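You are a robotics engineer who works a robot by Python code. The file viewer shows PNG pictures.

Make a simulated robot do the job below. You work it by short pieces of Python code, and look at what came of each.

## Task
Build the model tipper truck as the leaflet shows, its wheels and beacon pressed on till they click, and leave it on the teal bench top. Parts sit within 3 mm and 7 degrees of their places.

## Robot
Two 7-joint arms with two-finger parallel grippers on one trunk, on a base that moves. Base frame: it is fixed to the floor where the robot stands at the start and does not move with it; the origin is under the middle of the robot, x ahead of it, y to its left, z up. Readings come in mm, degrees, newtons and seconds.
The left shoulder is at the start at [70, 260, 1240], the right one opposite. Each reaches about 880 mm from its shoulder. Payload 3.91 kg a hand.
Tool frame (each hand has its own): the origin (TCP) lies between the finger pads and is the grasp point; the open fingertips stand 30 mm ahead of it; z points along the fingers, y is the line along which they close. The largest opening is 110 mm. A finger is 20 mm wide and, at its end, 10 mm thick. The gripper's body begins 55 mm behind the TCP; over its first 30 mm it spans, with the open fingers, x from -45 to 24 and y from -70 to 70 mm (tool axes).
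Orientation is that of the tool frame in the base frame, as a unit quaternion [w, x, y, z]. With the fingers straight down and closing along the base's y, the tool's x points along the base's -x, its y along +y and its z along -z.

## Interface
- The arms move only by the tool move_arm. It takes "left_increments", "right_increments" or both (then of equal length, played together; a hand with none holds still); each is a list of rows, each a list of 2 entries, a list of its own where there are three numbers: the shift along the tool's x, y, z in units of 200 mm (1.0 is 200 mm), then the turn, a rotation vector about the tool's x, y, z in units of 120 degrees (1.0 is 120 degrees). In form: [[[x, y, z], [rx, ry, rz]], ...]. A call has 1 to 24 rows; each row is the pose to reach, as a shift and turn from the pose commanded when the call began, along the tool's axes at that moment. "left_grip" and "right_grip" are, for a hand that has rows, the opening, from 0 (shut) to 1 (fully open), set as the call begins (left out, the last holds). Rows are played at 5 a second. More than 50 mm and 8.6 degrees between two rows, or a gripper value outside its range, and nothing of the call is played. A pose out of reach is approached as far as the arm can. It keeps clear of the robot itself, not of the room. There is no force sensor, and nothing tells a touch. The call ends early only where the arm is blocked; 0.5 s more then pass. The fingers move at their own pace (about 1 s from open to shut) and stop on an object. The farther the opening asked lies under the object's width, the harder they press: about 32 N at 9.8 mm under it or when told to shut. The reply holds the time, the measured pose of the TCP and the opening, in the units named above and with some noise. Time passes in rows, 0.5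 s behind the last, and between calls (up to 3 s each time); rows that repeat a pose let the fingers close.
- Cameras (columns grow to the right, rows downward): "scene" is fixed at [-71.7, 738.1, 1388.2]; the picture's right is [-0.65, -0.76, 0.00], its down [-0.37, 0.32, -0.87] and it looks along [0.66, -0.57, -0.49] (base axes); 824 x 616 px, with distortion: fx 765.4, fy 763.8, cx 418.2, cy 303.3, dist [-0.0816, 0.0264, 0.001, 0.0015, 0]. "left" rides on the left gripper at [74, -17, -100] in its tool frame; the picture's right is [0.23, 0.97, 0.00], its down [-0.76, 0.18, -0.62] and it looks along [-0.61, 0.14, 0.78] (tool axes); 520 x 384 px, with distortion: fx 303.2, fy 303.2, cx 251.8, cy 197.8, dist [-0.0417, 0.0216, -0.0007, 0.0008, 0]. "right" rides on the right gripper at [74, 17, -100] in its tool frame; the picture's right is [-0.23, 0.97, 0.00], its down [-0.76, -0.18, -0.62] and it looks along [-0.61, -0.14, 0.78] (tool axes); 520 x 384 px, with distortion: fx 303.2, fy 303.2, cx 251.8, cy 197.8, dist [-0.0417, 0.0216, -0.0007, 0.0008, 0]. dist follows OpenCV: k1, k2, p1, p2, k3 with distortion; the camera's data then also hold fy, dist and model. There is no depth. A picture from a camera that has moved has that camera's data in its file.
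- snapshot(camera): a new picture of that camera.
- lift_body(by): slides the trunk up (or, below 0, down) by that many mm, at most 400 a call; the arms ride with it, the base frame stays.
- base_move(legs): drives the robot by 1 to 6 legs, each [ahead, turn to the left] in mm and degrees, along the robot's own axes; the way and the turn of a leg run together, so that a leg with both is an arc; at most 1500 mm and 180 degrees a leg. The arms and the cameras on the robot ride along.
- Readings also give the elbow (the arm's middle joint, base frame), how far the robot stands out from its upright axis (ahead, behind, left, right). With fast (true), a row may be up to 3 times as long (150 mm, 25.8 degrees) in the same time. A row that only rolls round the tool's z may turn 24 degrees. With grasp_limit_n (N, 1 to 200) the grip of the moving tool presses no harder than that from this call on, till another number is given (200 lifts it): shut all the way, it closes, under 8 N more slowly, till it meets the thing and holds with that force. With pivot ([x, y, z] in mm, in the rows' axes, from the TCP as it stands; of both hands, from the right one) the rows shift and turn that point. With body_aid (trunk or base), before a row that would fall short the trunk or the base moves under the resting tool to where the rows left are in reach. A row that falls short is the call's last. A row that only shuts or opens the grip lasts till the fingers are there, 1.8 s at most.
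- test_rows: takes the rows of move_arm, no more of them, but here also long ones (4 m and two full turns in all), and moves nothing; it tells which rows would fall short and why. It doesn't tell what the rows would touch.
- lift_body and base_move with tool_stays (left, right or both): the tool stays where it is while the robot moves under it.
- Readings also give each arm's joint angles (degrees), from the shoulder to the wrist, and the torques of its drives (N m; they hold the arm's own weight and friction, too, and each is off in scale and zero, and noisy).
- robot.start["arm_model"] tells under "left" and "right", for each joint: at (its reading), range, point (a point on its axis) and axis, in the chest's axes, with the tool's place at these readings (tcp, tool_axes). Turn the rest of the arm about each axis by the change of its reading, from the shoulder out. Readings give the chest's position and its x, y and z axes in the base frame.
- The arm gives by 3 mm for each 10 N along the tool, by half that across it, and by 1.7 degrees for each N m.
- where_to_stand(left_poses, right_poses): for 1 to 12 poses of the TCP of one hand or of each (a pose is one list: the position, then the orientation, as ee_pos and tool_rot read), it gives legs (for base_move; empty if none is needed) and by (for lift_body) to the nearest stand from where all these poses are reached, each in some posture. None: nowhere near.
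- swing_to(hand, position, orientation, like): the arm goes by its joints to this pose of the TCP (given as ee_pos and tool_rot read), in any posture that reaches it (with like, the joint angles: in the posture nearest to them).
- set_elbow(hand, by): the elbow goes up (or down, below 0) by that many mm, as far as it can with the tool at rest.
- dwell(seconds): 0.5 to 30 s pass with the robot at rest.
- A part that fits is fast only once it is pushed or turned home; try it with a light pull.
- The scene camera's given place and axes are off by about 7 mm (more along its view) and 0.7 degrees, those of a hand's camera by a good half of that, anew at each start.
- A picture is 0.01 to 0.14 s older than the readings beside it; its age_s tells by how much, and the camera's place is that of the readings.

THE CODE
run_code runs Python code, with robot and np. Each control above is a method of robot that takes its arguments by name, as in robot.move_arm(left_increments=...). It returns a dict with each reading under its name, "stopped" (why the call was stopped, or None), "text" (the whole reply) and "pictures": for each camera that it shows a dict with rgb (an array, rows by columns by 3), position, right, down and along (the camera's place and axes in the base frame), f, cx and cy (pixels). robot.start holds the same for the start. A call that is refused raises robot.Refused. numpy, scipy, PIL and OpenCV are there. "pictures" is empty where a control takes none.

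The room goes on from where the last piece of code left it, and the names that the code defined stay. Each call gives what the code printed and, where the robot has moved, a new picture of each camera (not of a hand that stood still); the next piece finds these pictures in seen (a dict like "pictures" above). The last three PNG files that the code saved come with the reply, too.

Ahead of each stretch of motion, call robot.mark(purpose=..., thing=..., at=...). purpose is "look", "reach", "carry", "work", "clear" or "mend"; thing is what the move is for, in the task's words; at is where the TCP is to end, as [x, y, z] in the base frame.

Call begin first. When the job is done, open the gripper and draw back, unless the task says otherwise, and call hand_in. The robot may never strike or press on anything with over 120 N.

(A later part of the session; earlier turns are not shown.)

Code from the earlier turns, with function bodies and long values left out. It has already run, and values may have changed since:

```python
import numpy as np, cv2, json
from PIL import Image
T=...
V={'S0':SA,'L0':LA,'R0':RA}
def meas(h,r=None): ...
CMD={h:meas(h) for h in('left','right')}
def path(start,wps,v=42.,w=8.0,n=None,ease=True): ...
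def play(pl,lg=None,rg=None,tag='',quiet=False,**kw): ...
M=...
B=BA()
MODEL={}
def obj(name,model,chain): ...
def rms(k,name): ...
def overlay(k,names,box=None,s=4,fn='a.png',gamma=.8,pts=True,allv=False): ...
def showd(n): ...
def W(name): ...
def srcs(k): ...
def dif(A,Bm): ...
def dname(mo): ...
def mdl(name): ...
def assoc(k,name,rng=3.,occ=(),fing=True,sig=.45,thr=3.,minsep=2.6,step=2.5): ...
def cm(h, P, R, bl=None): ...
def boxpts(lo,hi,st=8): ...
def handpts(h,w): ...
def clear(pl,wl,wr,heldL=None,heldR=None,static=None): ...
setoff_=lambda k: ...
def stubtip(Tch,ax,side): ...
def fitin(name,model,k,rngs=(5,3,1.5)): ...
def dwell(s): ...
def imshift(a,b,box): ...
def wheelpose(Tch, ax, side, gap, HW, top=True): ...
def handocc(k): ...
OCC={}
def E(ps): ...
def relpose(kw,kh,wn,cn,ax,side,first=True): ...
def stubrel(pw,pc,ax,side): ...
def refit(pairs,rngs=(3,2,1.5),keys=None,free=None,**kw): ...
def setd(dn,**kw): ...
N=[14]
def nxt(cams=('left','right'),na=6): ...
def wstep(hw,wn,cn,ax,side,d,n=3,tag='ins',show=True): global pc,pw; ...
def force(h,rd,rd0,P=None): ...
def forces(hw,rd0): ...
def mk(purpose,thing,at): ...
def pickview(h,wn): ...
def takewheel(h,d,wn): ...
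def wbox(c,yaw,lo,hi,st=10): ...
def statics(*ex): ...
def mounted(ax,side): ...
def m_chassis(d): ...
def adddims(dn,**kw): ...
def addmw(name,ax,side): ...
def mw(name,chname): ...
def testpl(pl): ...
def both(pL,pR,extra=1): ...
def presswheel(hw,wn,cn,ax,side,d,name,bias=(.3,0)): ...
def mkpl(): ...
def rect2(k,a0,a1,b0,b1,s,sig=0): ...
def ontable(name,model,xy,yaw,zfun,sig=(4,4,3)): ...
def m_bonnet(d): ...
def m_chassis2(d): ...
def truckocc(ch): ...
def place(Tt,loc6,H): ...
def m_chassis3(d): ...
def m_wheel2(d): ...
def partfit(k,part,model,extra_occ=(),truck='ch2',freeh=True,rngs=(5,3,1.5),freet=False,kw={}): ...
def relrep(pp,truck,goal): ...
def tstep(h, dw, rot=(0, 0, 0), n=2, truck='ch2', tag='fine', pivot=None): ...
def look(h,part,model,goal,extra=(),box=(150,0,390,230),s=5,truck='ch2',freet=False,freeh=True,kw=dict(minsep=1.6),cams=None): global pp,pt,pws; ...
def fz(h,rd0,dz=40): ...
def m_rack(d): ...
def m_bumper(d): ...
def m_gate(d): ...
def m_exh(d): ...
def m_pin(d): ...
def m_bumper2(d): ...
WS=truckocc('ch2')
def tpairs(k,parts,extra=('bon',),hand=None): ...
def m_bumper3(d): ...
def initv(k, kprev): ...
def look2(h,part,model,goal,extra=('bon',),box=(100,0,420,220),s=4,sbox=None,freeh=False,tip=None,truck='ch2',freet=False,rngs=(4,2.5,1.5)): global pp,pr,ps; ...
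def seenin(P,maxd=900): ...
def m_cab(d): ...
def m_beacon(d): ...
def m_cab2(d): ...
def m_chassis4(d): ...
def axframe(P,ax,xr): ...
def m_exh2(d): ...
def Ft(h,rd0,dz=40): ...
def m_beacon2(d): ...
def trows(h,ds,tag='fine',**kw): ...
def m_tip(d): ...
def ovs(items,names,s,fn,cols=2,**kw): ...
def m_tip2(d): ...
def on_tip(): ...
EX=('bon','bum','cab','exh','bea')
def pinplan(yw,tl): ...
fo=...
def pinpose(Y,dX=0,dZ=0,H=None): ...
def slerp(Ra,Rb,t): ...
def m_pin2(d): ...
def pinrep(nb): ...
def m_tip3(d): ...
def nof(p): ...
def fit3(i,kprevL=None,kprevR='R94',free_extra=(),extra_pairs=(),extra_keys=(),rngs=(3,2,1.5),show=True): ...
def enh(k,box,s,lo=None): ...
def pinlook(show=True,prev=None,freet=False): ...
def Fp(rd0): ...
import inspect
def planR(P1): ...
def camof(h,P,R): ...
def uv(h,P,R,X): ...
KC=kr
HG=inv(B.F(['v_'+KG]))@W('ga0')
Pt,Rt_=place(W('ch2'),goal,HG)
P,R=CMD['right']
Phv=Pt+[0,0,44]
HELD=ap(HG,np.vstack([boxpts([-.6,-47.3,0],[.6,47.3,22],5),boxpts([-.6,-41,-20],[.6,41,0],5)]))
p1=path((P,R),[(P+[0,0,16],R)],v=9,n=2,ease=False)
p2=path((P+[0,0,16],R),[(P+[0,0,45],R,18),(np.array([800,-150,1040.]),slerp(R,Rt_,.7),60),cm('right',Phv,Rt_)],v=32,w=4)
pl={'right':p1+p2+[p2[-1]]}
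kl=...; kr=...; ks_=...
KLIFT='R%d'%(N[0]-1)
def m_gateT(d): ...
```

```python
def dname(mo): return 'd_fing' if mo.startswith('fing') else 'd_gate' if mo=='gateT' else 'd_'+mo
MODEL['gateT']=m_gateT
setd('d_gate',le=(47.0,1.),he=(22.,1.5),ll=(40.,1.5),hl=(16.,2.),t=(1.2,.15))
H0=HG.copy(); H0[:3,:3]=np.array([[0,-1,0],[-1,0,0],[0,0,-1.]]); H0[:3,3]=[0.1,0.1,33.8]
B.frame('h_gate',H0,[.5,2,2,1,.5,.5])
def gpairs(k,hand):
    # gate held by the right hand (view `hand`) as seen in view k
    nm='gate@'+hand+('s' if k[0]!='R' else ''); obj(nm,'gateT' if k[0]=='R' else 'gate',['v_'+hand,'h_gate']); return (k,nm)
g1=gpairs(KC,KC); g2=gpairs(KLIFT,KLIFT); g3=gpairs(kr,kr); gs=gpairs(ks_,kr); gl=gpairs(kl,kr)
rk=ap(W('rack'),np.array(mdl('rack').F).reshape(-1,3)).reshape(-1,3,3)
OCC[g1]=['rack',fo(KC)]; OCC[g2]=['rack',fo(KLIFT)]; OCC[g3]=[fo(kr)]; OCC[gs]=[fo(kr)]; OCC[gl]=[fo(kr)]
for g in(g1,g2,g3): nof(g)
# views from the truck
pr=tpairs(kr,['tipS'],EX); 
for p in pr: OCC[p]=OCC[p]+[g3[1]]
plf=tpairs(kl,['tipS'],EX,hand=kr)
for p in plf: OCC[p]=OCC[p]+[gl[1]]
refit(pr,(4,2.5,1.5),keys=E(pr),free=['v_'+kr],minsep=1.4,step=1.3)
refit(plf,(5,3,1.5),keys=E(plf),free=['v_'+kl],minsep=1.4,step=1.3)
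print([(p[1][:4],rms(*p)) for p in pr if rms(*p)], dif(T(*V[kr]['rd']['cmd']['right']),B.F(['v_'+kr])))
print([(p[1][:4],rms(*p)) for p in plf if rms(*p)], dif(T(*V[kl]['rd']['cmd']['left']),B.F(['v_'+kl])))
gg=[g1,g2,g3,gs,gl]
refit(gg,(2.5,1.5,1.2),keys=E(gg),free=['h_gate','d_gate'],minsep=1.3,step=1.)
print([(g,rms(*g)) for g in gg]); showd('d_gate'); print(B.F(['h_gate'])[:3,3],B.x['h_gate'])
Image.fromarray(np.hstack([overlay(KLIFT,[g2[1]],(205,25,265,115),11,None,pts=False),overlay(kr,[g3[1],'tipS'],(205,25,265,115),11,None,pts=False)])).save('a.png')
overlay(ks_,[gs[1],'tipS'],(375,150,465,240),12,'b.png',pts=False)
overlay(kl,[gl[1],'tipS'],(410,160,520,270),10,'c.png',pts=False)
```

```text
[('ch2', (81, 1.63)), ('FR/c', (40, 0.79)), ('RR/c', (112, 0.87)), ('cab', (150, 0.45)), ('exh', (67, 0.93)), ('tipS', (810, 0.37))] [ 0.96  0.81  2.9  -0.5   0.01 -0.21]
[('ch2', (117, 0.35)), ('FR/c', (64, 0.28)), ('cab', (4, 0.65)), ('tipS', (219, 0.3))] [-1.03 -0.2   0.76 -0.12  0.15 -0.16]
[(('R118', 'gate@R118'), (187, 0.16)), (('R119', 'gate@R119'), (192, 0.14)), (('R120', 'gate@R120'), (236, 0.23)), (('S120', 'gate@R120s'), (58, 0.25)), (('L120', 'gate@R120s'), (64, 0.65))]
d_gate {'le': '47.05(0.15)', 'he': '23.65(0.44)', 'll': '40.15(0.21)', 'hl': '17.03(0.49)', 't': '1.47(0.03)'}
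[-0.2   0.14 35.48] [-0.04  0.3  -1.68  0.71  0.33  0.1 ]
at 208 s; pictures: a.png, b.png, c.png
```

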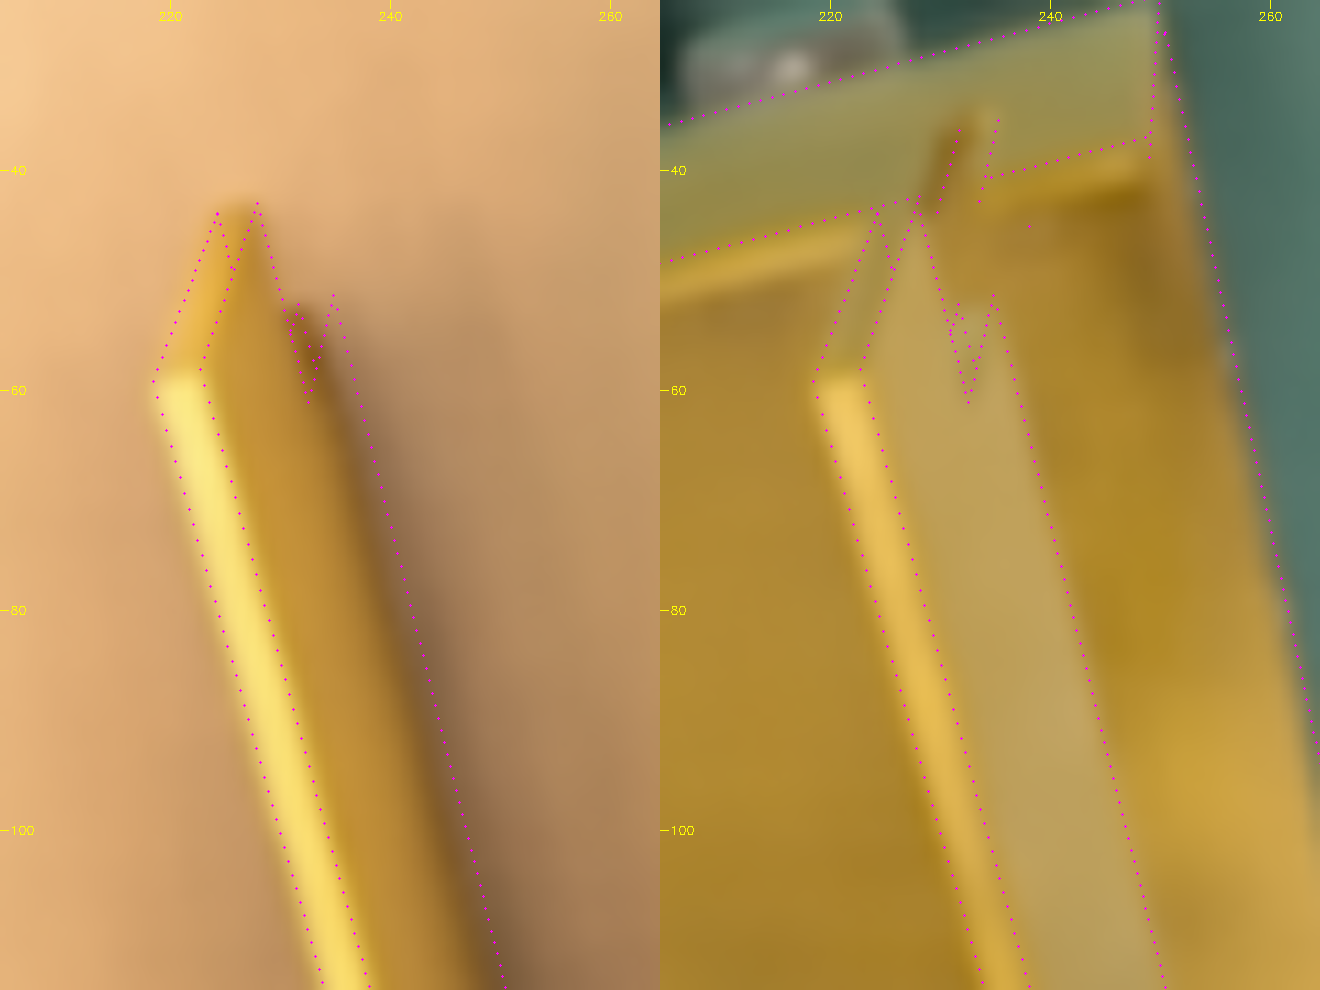

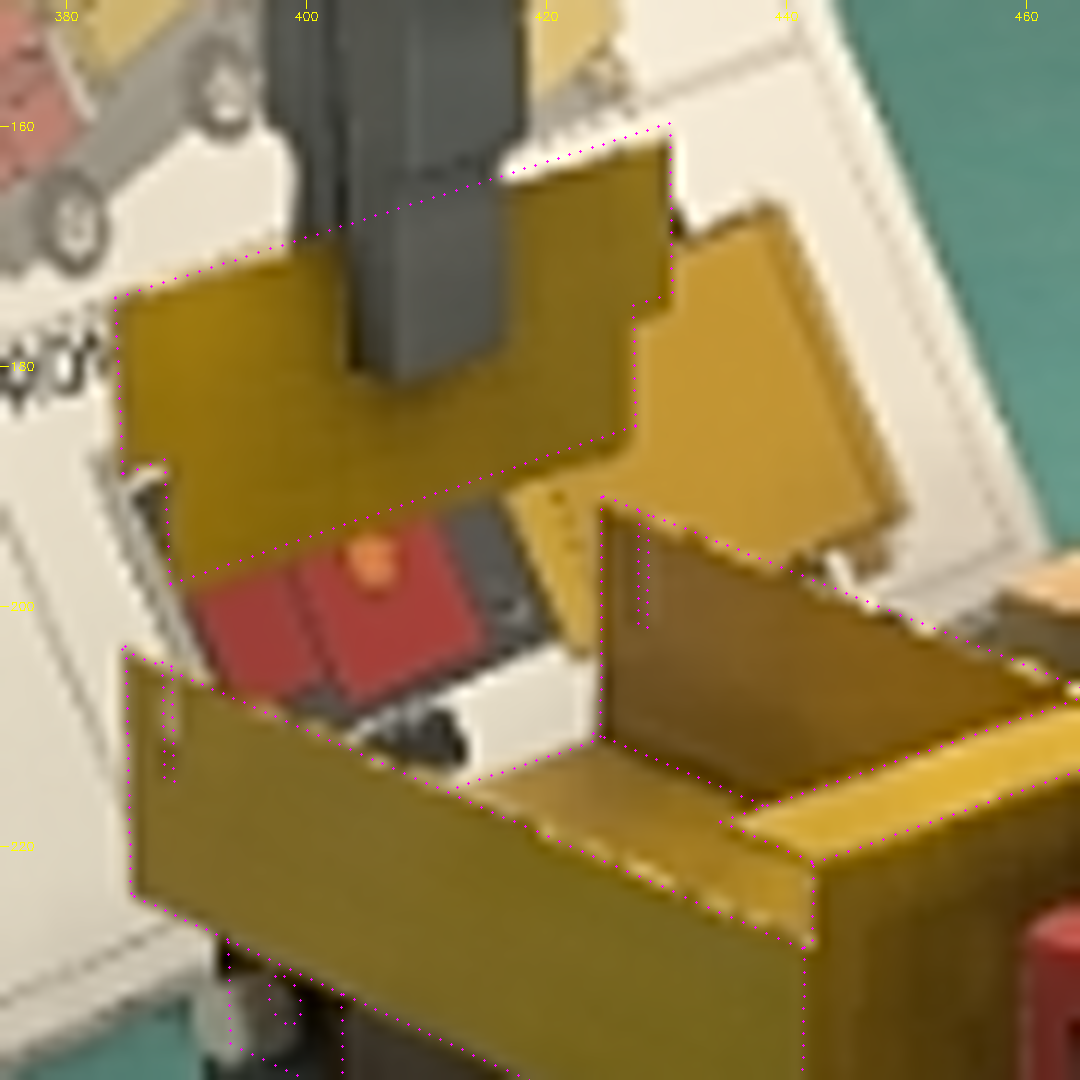

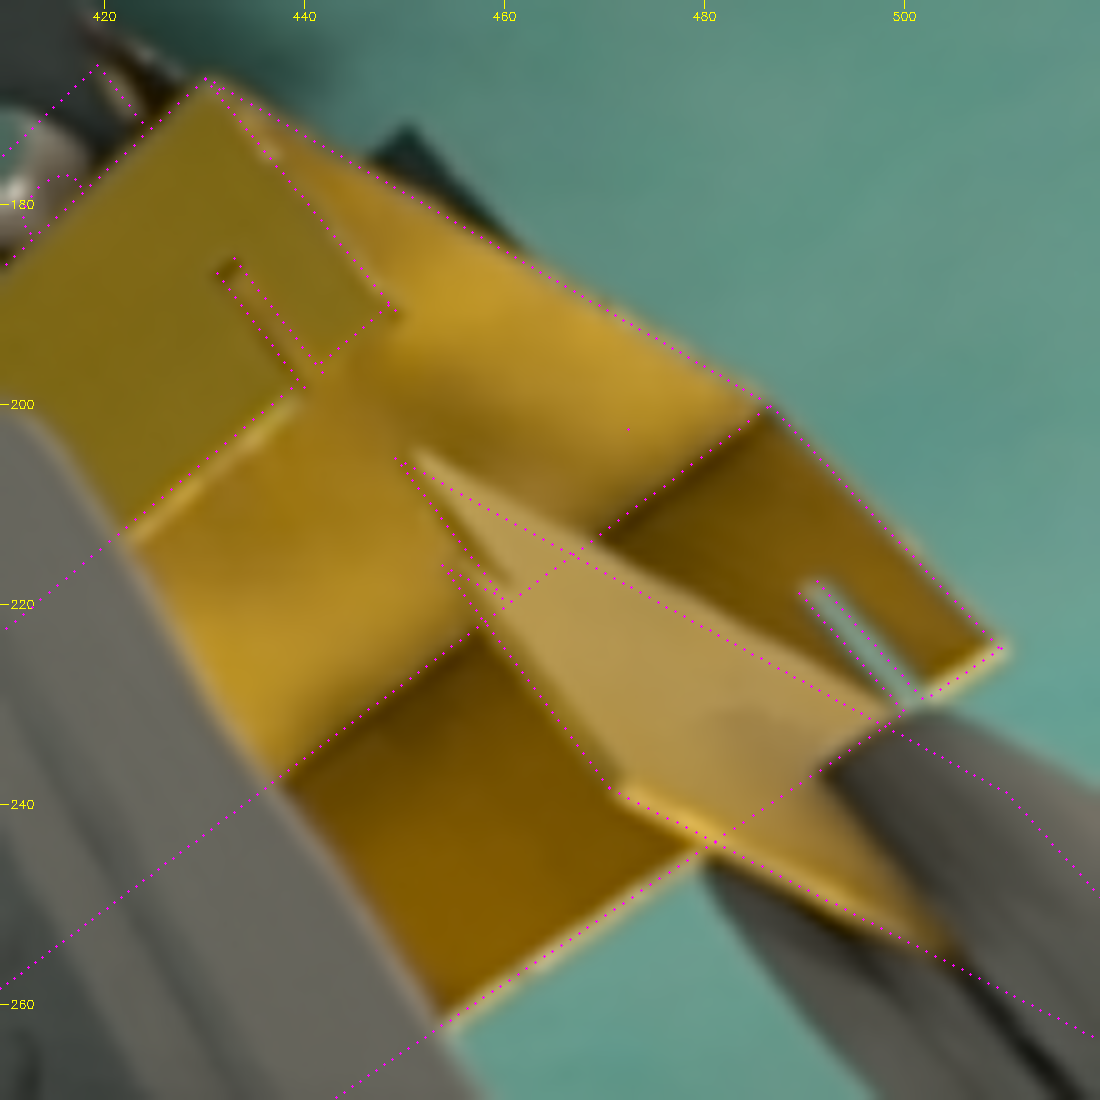

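```python
print(B.sg['v_'+kr],B.x['v_'+kr], B.sg['v_'+kl], V[ks_]['chain'], V[kr]['chain'])
Image.fromarray(enh(kr,(0,0,290,240),5)).save('a.png')
```

```text
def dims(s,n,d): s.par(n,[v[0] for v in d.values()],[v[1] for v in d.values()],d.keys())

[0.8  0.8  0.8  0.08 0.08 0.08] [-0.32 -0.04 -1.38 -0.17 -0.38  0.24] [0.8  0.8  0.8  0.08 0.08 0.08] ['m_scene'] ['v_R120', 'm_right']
at 208 s; pictures: a.png
```

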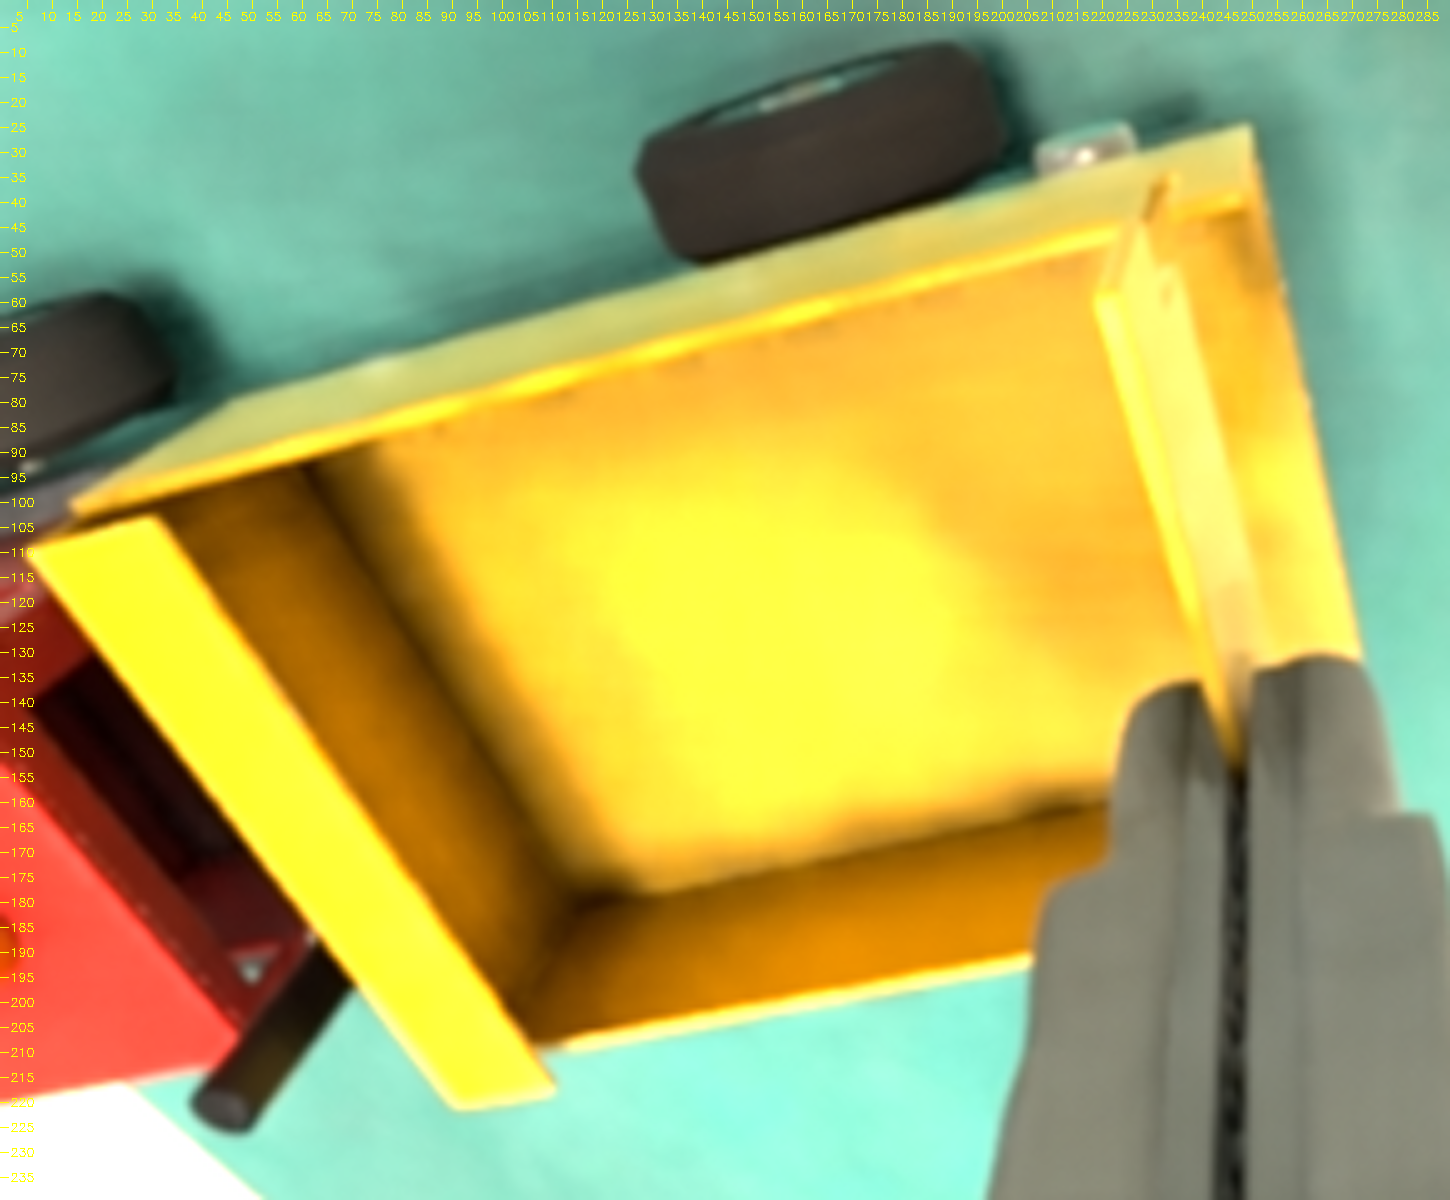

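```python
def m_tipT(d):
    m=M(); xf,xr,w,t,zf,zs,zc,cl,wc,gx,gw,gd=[d[k] for k in('xf','xr','w','t','zf','zs','zc','cl','wc','gx','gw','gd')]; e=.03; a,b=gx+gw/2,gx-gw/2
    def solidbox(lo,hi):
        x0,y0,z0=np.minimum(lo,hi)+e; x1,y1,z1=np.maximum(lo,hi)-e
        for x in(x0,x1): m.face([(x,y0,z0),(x,y1,z0),(x,y1,z1),(x,y0,z1)])
        for y in(y0,y1): m.face([(x0,y,z0),(x1,y,z0),(x1,y,z1),(x0,y,z1)])
        for z in(z0,z1): m.face([(x0,y0,z),(x1,y0,z),(x1,y1,z),(x0,y1,z)])
    for s in(1,-1):
        yo,yi=s*w,s*(w-t)
        solidbox((xf,yo,zf),(a,yi,zs)); solidbox((b,yo,zf),(xr,yi,zs)); solidbox((a+.2,yo,zf),(b-.2,yi,zs-gd))
        m.poly([(x,yo,z) for x,z in[(xf,zf),(xf,zs),(a,zs),(a,zs-gd),(b,zs-gd),(b,zs),(xr,zs),(xr,zf)]],closed=True,face=False)
        m.poly([(x,yi,z) for x,z in[(xf-2,zs),(a,zs),(a,zs-gd),(b,zs-gd),(b,zs),(xr,zs),(xr,zf+t)]],closed=False,face=False,w=.7)
        m.line((xf-3,yi,zf+t),(xr,yi,zf+t),w=.25)
    solidbox((xf,w-.1,zf),(xr,-w+.1,zf+t)); solidbox((xf,wc,zf),(xf-t,-wc,zc)); solidbox((xf,wc,zc-t),(xf-cl,-wc,zc))
    m.line((xr,w-t,zf+t),(xr,-w+t,zf+t),w=.7); m.line((xr,w,zf),(xr,-w,zf))
    m.poly([(xf,wc,zc),(xf-cl,wc,zc),(xf-cl,-wc,zc),(xf,-wc,zc)],closed=True,face=False,w=.7)
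    return m
MODEL['tipT']=m_tipT
B.dims('d_tipT',dict(xf=(10.2,.5),xr=(-120.3,.5),w=(41.9,.3),t=(1.3,.15),zf=(20.3,.5),zs=(55.9,.5),zc=(67.1,.7),cl=(17.2,.7),wc=(40.6,.5),gx=(-111.95,.4),gw=(2.0,.3),gd=(16.,.5)))
B.frame('tipF',T([-125.6,-0.5,0],np.eye(3)),[.3,.4,.2,.2,.2,.3]); obj('tipT','tipT',['ch2','tipF'])
def tp2(k,hand=None,g=None,parts=('ch2','cab','exh')):
    out=[(k,'tipT')]+[(k,n) for n in list(parts)+WS]
    al=['tipT','ch2']+WS+list(EX)
    for p in out: OCC[p]=[q for q in al if q!=p[1]]+(['tipS'] if p[1]!='tipT' else [])+([handocc(hand)] if hand else [])+([g] if g else [])
    return out
B.x['v_'+kr]=np.zeros(6)
A1=tp2(kr,g=g3[1],parts=('cab',)); A2=tp2(kl,hand=kr,g=gl[1]); A3=tp2('R114'); A4=tp2(ks_,hand=kr,g=gs[1],parts=('ch2','cab')); A5=tp2('L114',hand='R114')
refit(A1,(3,2),keys=E(A1),free=['v_'+kr],minsep=1.3,step=1.2)
refit(A5,(5,3,2),keys=E(A5),free=['v_L114'],minsep=1.3,step=1.2)
AL=A1+A2+A3+A4+A5
refit(AL,(2,1.3,1.2),keys=E(AL),free=['v_'+kr,'v_'+kl,'v_R114','v_L114','tipF','d_tipT'],minsep=1.3,step=1.2)
for A in(A1,A2,A3,A4,A5): print(A[0][0],[(p[1][:4],rms(*p)) for p in A if rms(*p)], B.x.get('v_'+A[0][0]))
showd('d_tipT'); print(to6(B.F(['tipF'])))
overlay(kr,['tipT']+WS,(0,0,290,240),5,'a.png',pts=False)
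overlay(kr,['tipT',g3[1]],(205,20,265,80),18,'b.png',pts=False)
```

```text
R120 [('tipT', (905, 0.31)), ('cab', (150, 0.46)), ('FR/c', (12, 0.64)), ('RR/c', (62, 0.5))] [-0.42  1.1  -1.61 -0.02  0.17  0.09]
L120 [('tipT', (98, 0.31)), ('ch2', (118, 0.51)), ('cab', (3, 0.23)), ('FR/c', (68, 0.3))] [ 0.6  -0.04  0.37 -0.09  0.12  0.06]
R114 [('tipT', (757, 0.28)), ('ch2', (170, 0.25)), ('cab', (31, 0.23)), ('exh', (10, 0.13)), ('RL/c', (118, 0.21)), ('FL/c', (91, 0.19))] [-0.02 -0.09 -0.68 -0.03  0.02  0.14]
S120 [('tipT', (168, 0.21)), ('ch2', (122, 0.17)), ('cab', (215, 0.41)), ('FR/c', (115, 0.29)), ('RR/c', (106, 0.31))] None
L114 [('tipT', (99, 0.2)), ('ch2', (124, 0.65)), ('cab', (6, 0.94)), ('FR/c', (65, 0.28))] [ 0.52  0.04  0.42 -0.06  0.09  0.01]
d_tipT {'xf': '10.24(0.21)', 'xr': '-120.11(0.22)', 'w': '42.00(0.05)', 't': '1.78(0.05)', 'zf': '21.53(0.18)', 'zs': '55.97(0.18)', 'zc': '66.36(0.19)', 'cl': '17.21(0.17)', 'wc': '40.52(0.08)', 'gx': '-112.09(0.21)', 'gw': '2.17(0.11)', 'gd': '16.03(0.15)'}
[-125.59   -0.65    0.15   -0.09   -0.11   -0.14]
at 208 s; pictures: a.png, b.png
```

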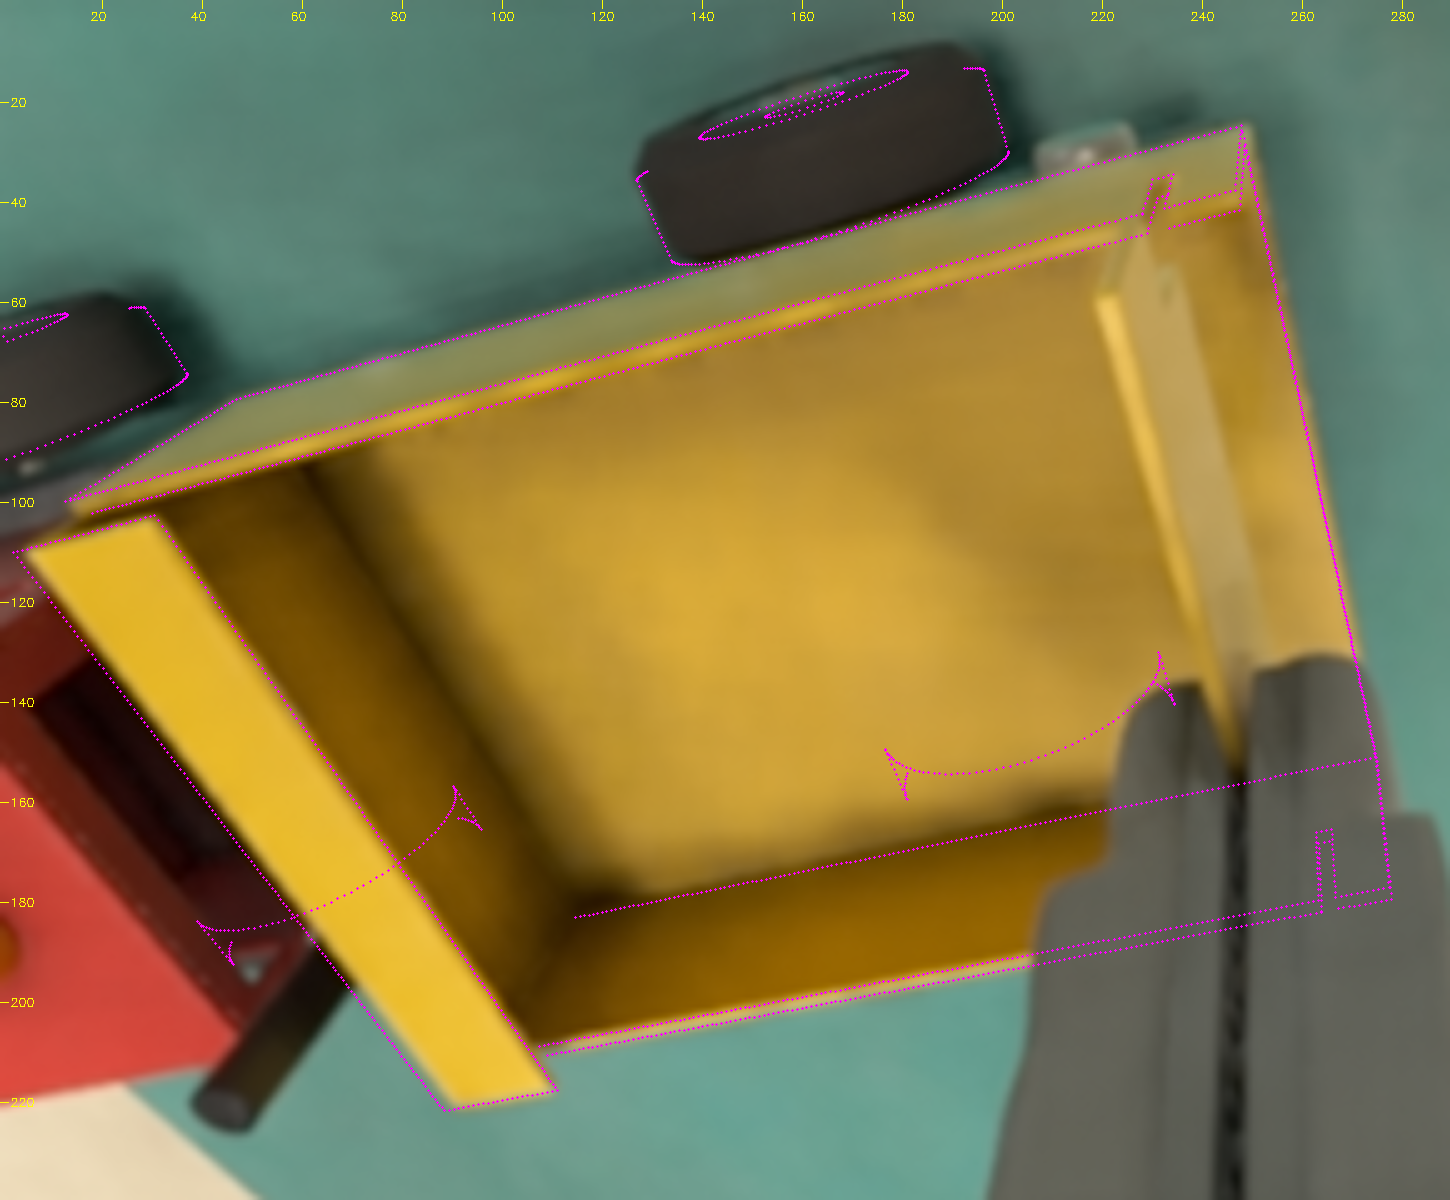

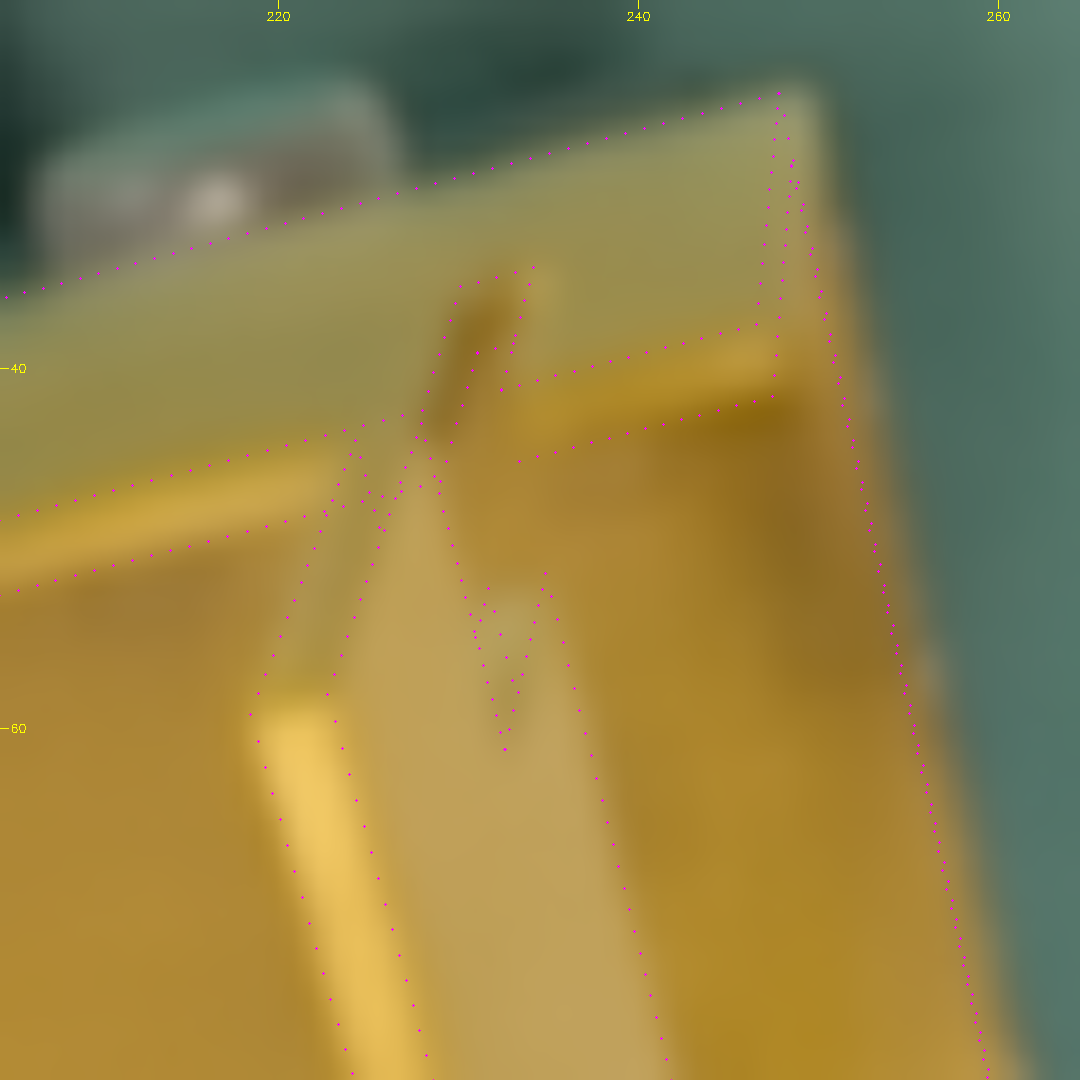

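```python
_mt=m_tipT
def m_tipU(d):
    m=M(); xf,xr,w,t,zf,zs,zc,cl,wc,gx,gw,gd=[d[k] for k in('xf','xr','w','t','zf','zs','zc','cl','wc','gx','gw','gd')]; a,b=gx+gw/2,gx-gw/2
    m.F=_mt(d).F
    for s in(1,-1):
        yo,yi=s*w,s*(w-t)
        m.poly([(x,yo,z) for x,z in[(xr,zf),(xf,zf),(xf,zs),(a,zs),(a,zs-gd),(b,zs-gd),(b,zs),(xr,zs)]],closed=False,face=False)
        m.line((xf-2,yi,zs),(a,yi,zs),w=.7); m.line((b,yi,zs),(xr,yi,zs),w=.7)
        m.line((xr,s*(w-t/2),zf+1),(xr,s*(w-t/2),zs),w=.6)
    m.line((xr,w-t,zf+t/2),(xr,-w+t,zf+t/2),w=1.)
    m.poly([(xf-cl,wc,zc),(xf-cl,-wc,zc)],closed=False,face=False,w=.7)
    for s in(1,-1): m.line((xf-2,s*wc,zc),(xf-cl,s*wc,zc),w=.7)
    m.bend((xf-2.6,wc,zc-2.6),(xf-2.6,-wc,zc-2.6),1,2.6,(1,0,1))
    return m
MODEL['tipT']=m_tipU
setd('d_tipT',zf=(20.6,.6),zc=(67.,.7),xr=(-120.3,.5))
Hm=B.F(['v_'+kr]); Hm[0,3]-=0.8; B.x['v_'+kr]=to6(inv(B.T0['v_'+kr])@Hm)
refit(A1,(2.5,2),keys=E(A1),free=['v_'+kr],minsep=1.3,step=1.2)
refit(AL,(2,1.3,1.2),keys=E(AL),free=['v_'+kr,'v_'+kl,'v_R114','v_L114','tipF','d_tipT'],minsep=1.3,step=1.2)
for A in(A1,A2,A3,A4,A5): print(A[0][0],[(p[1][:4],rms(*p)) for p in A if rms(*p)], B.x.get('v_'+A[0][0]))
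showd('d_tipT'); print(to6(B.F(['tipF'])))
overlay(kr,['tipT','cab','exh']+WS,(0,0,290,240),5,'a.png',pts=False)
overlay(kr,['tipT',g3[1]],(205,20,265,80),18,'b.png',pts=False)
print(dif(T(*V[kr]['rd']['cmd']['right']),B.F(['v_'+kr])),dif(T(*V[kr]['rd']['cmd']['right']),srcs(kr)[0]))
```

```text
R120 [('tipT', (951, 0.27)), ('cab', (145, 0.51)), ('FR/c', (13, 0.75)), ('RR/c', (69, 0.6))] [-0.5   0.79 -1.39 -0.02  0.2   0.08]
L120 [('tipT', (197, 0.48)), ('ch2', (115, 0.52)), ('cab', (3, 0.14)), ('FR/c', (68, 0.38))] [ 0.23 -0.24  0.22 -0.09  0.16  0.01]
R114 [('tipT', (855, 0.29)), ('ch2', (172, 0.26)), ('cab', (32, 0.34)), ('exh', (11, 0.1)), ('RL/c', (117, 0.26)), ('FL/c', (91, 0.19))] [ 0.25  0.08 -1.1  -0.1  -0.04  0.13]
S120 [('tipT', (102, 0.22)), ('ch2', (122, 0.17)), ('cab', (215, 0.41)), ('FR/c', (115, 0.29)), ('RR/c', (106, 0.31))] None
L114 [('tipT', (230, 0.45)), ('ch2', (129, 0.69)), ('cab', (6, 0.94)), ('FR/c', (65, 0.29))] [ 0.66  0.36  0.56 -0.05  0.07  0.09]
d_tipT {'xf': '10.44(0.21)', 'xr': '-120.53(0.20)', 'w': '41.91(0.05)', 't': '1.82(0.05)', 'zf': '21.55(0.19)', 'zs': '56.11(0.19)', 'zc': '66.62(0.19)', 'cl': '17.42(0.16)', 'wc': '40.42(0.08)', 'gx': '-112.11(0.20)', 'gw': '2.27(0.05)', 'gd': '16.10(0.15)'}
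[-125.69   -0.72    0.11   -0.08   -0.1    -0.14]
[ 1.79  0.63  2.91  0.08  0.15 -0.06] [ 1.2   0.94  0.7  -0.15  0.18  0.04]
at 208 s; pictures: a.png, b.png
```

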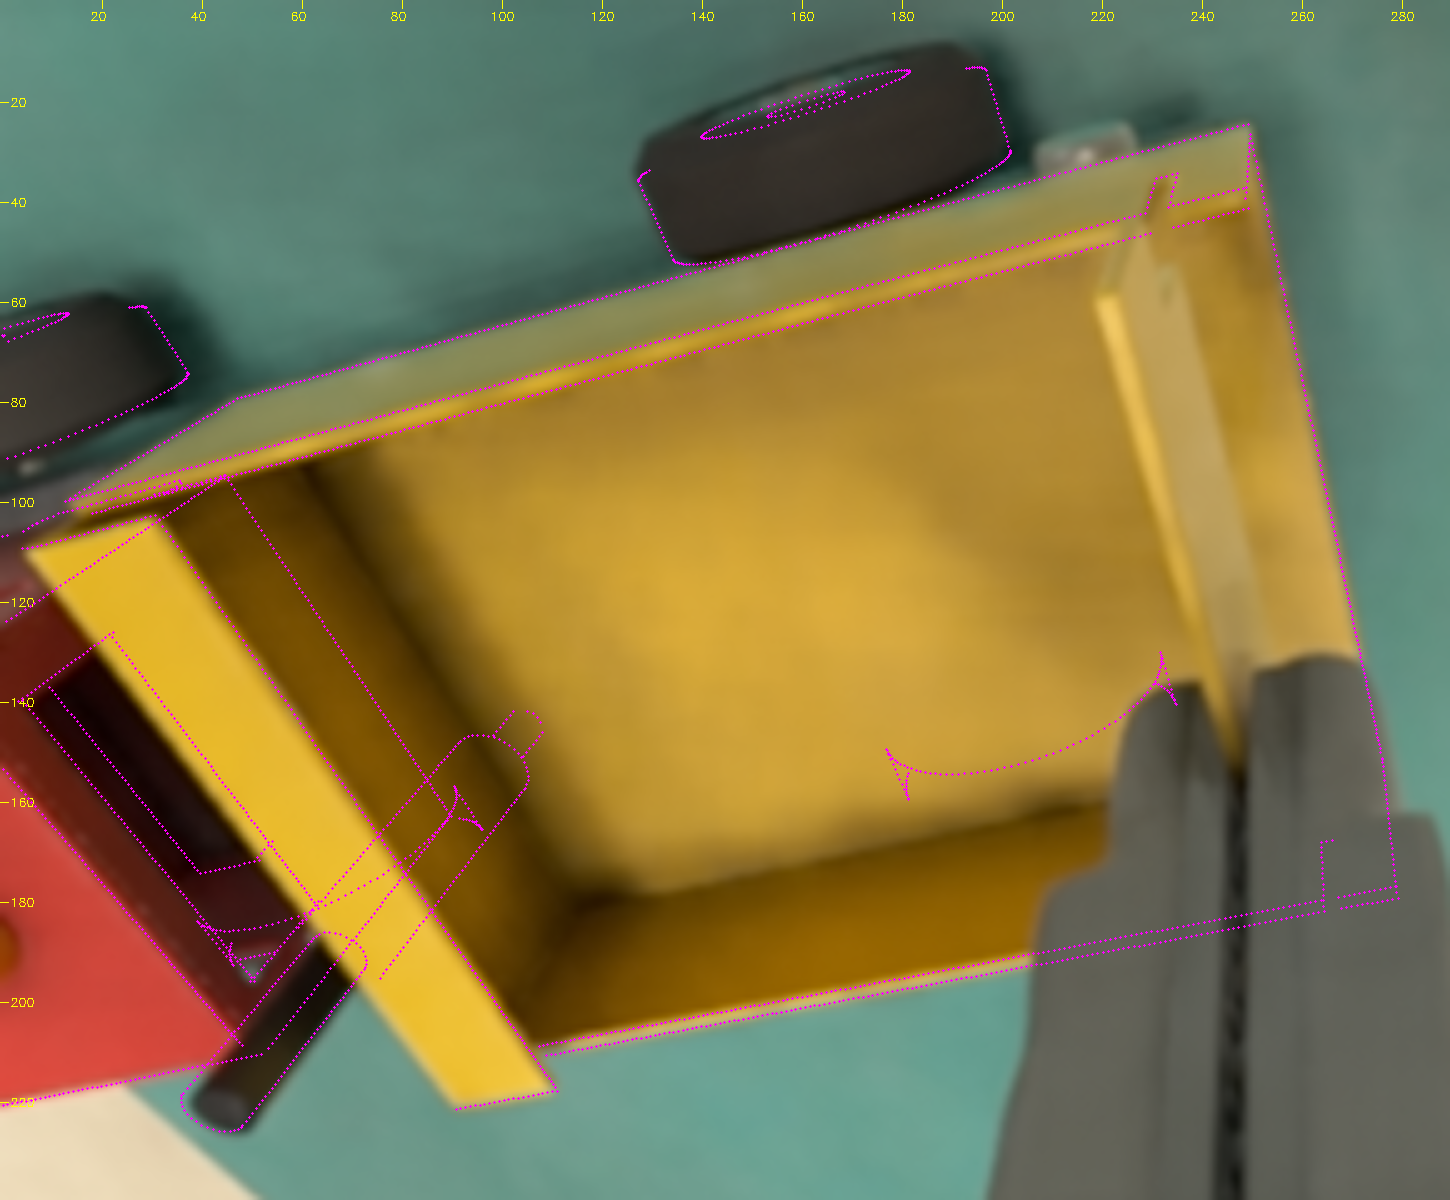

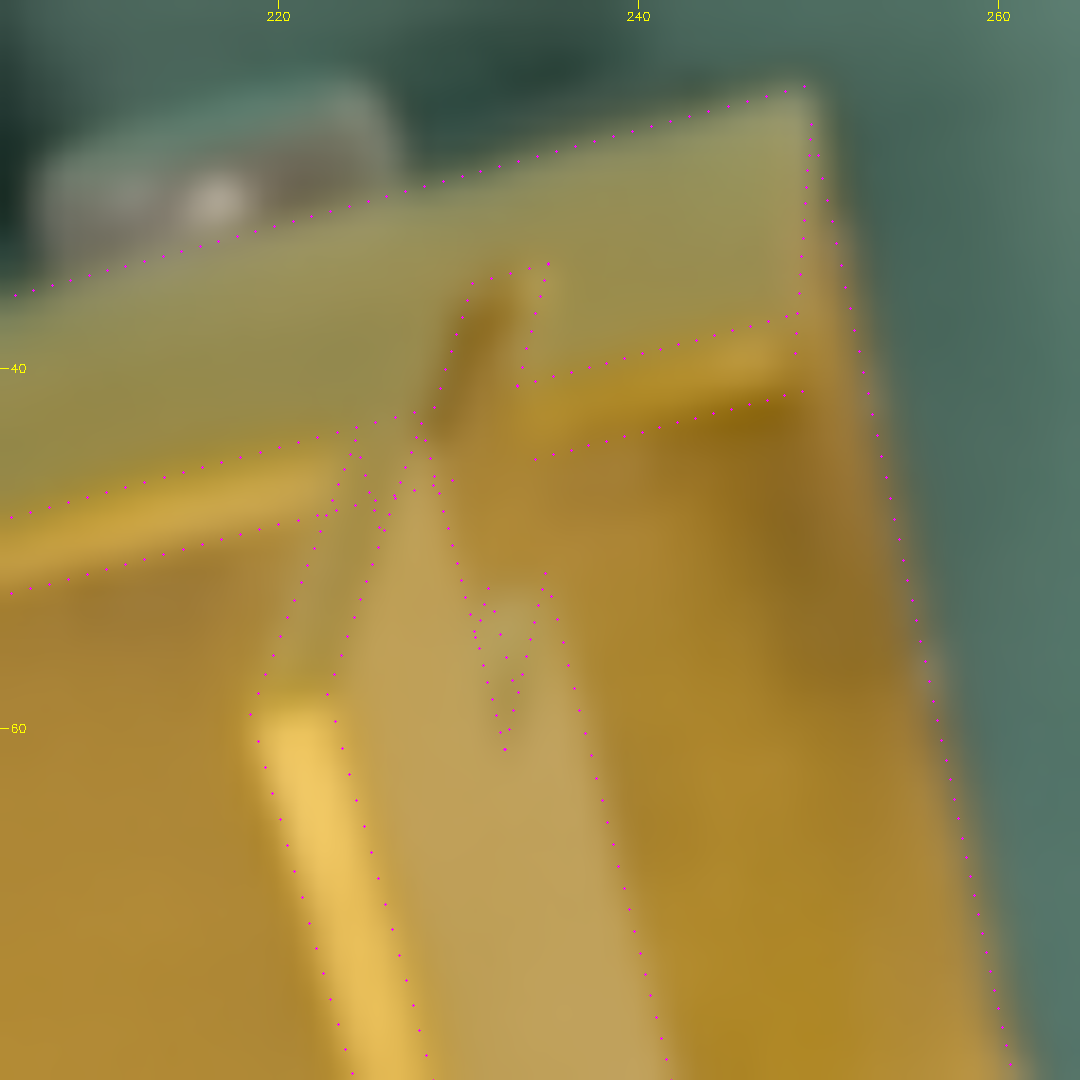

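```python
def glook(new=True,show=True,freeh=False):
    global kr,kl,ks_,g3,gs,gl,A1,A2,A4
    if new:
        kp,klp=kr,kl; i=nxt(('right','left','scene'),12); kr,kl,ks_='R%d'%i,'L%d'%i,'S%d'%i; initv(kr,kp); initv(kl,klp)
        # start from the measured change
        d=meas('right',V[kr]['rd'])[0]-meas('right',V[kp]['rd'])[0]; dc=V[kr]['rd']['cmd']['right'][0]-V[kp]['rd']['cmd']['right'][0]
        Hm=B.F(['v_'+kr]); Hm[:3,3]+=.7*(d-dc); B.x['v_'+kr]=to6(inv(B.T0['v_'+kr])@Hm)
    for k in(kr,kl): B.sg['v_'+k][:]=[2,2,2,.12,.12,.12]
    g3=gpairs(kr,kr); gs=gpairs(ks_,kr); nm='gate@'+kr+'l'; obj(nm,'gateT',['v_'+kr,'h_gate']); gl=(kl,nm); nof(g3)
    for g in(g3,gs,gl): OCC[g]=[fo(kr),'tipT']
    A1=tp2(kr,g=g3[1],parts=())[:1]; A2=tp2(kl,hand=kr,g=gl[1])[:1]; A4=tp2(ks_,hand=kr,g=gs[1],parts=('ch2',))
    refit(A1,(3,2,1.3),keys=E(A1),free=['v_'+kr],minsep=1.3,step=1.2)
    refit(A2,(2,1.3),keys=E(A2),free=['v_'+kl],minsep=1.3,step=1.2)
    al=A1+A2+[g3,gl]
    refit(al,(1.3,1.1),keys=E(al),free=['v_'+kr,'v_'+kl],minsep=1.0,step=1.)
    refit([gs]+A4,(1.5,),keys=E([gs]+A4),free=['tipF'] if False else ['v_'+kl],minsep=1.0,step=1.) if False else [assoc(p[0],p[1],1.5,occ=OCC[p],minsep=1.,step=1.) for p in [gs]+A4]
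    print(kr,[(p[0][0]+p[1][:3],rms(*p)) for p in al+[gs]+A4[:2]],'fit-cmd',dif(T(*V[kr]['rd']['cmd']['right']),B.F(['v_'+kr])),'read-cmd',dif(T(*V[kr]['rd']['cmd']['right']),srcs(kr)[0])[:3])
    e=grep()
    if show:
        Image.fromarray(np.hstack([enh(kr,(205,25,255,85),14),overlay(kr,[g3[1],'tipT'],(205,25,255,85),14,None,pts=False)])).save('a.png')
        Image.fromarray(np.hstack([enh(kl,(420,165,515,255),8),overlay(kl,[gl[1],'tipT'],(420,165,515,255),8,None,pts=False)])).save('b.png')
    return e
def grep():
    d=B.d('d_tipT'); g=B.d('d_gate'); Mx=inv(W('tipT'))@W(g3[1]); e=to6(Mx)-[d['gx'],0,d['zs'],0,0,0]
    c=ap(Mx,[[0,-41,0],[0,41,0],[0,-g['ll'],-g['hl']],[0,g['ll'],-g['hl']]])-[d['gx'],0,d['zs']]
    print('  gate origin vs slot top',e,'\n  ears near/far (X,Z)',c[0,[0,2]],c[1,[0,2]],' low corners near/far',c[2],c[3]); return e
e=glook(new=False)
al=A1+A2+[g3,gl,gs,g1,g2]
refit(al,(1.3,1.1),keys=E(al),free=['v_'+kr,'v_'+kl,'h_gate','d_gate'],minsep=1.0,step=1.)
showd('d_gate'); print(B.F(['h_gate'])[:3,3],B.x['h_gate']); e=glook(new=False)
overlay(ks_,[gs[1],'tipT'],(375,150,465,240),12,'c.png',pts=False)
```

```text
R120 [('Rtip', (1141, 0.26)), ('Ltip', (281, 0.54)), ('Rgat', (242, 0.23)), ('Lgat', (178, 0.33)), ('Sgat', (63, 0.52)), ('Stip', (135, 0.24)), ('Sch2', (146, 0.17))] fit-cmd [ 1.65  0.82  2.78 -0.08  0.12 -0.03] read-cmd [1.2  0.94 0.7 ]
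  gate origin vs slot top [-1.1   0.23 28.51  0.89 -0.01  0.11] 
  ears near/far (X,Z) [-1.02 27.87] [-1.17 29.15]  low corners near/far [ -1.02 -39.65  10.85] [-1.17 40.64 12.1 ]
d_gate {'le': '47.47(0.15)', 'he': '24.68(0.38)', 'll': '40.25(0.20)', 'hl': '18.84(0.39)', 't': '1.49(0.03)'}
[-0.62 -0.01 36.26] [ 0.11  0.72 -2.46  0.61 -0.04  0.03]
R120 [('Rtip', (1134, 0.26)), ('Ltip', (278, 0.43)), ('Rgat', (243, 0.21)), ('Lgat', (184, 0.17)), ('Sgat', (95, 0.24)), ('Stip', (135, 0.24)), ('Sch2', (146, 0.17))] fit-cmd [ 1.59  0.82  2.81 -0.09  0.11 -0.04] read-cmd [1.2  0.94 0.7 ]
  gate origin vs slot top [-0.89  0.65 27.76  0.8  -0.37  0.03] 
  ears near/far (X,Z) [-0.86 27.19] [-0.91 28.33]  low corners near/far [ -0.74 -39.33   8.36] [-0.79 41.16  9.48]
at 208 s; pictures: a.png, b.png, c.png
```

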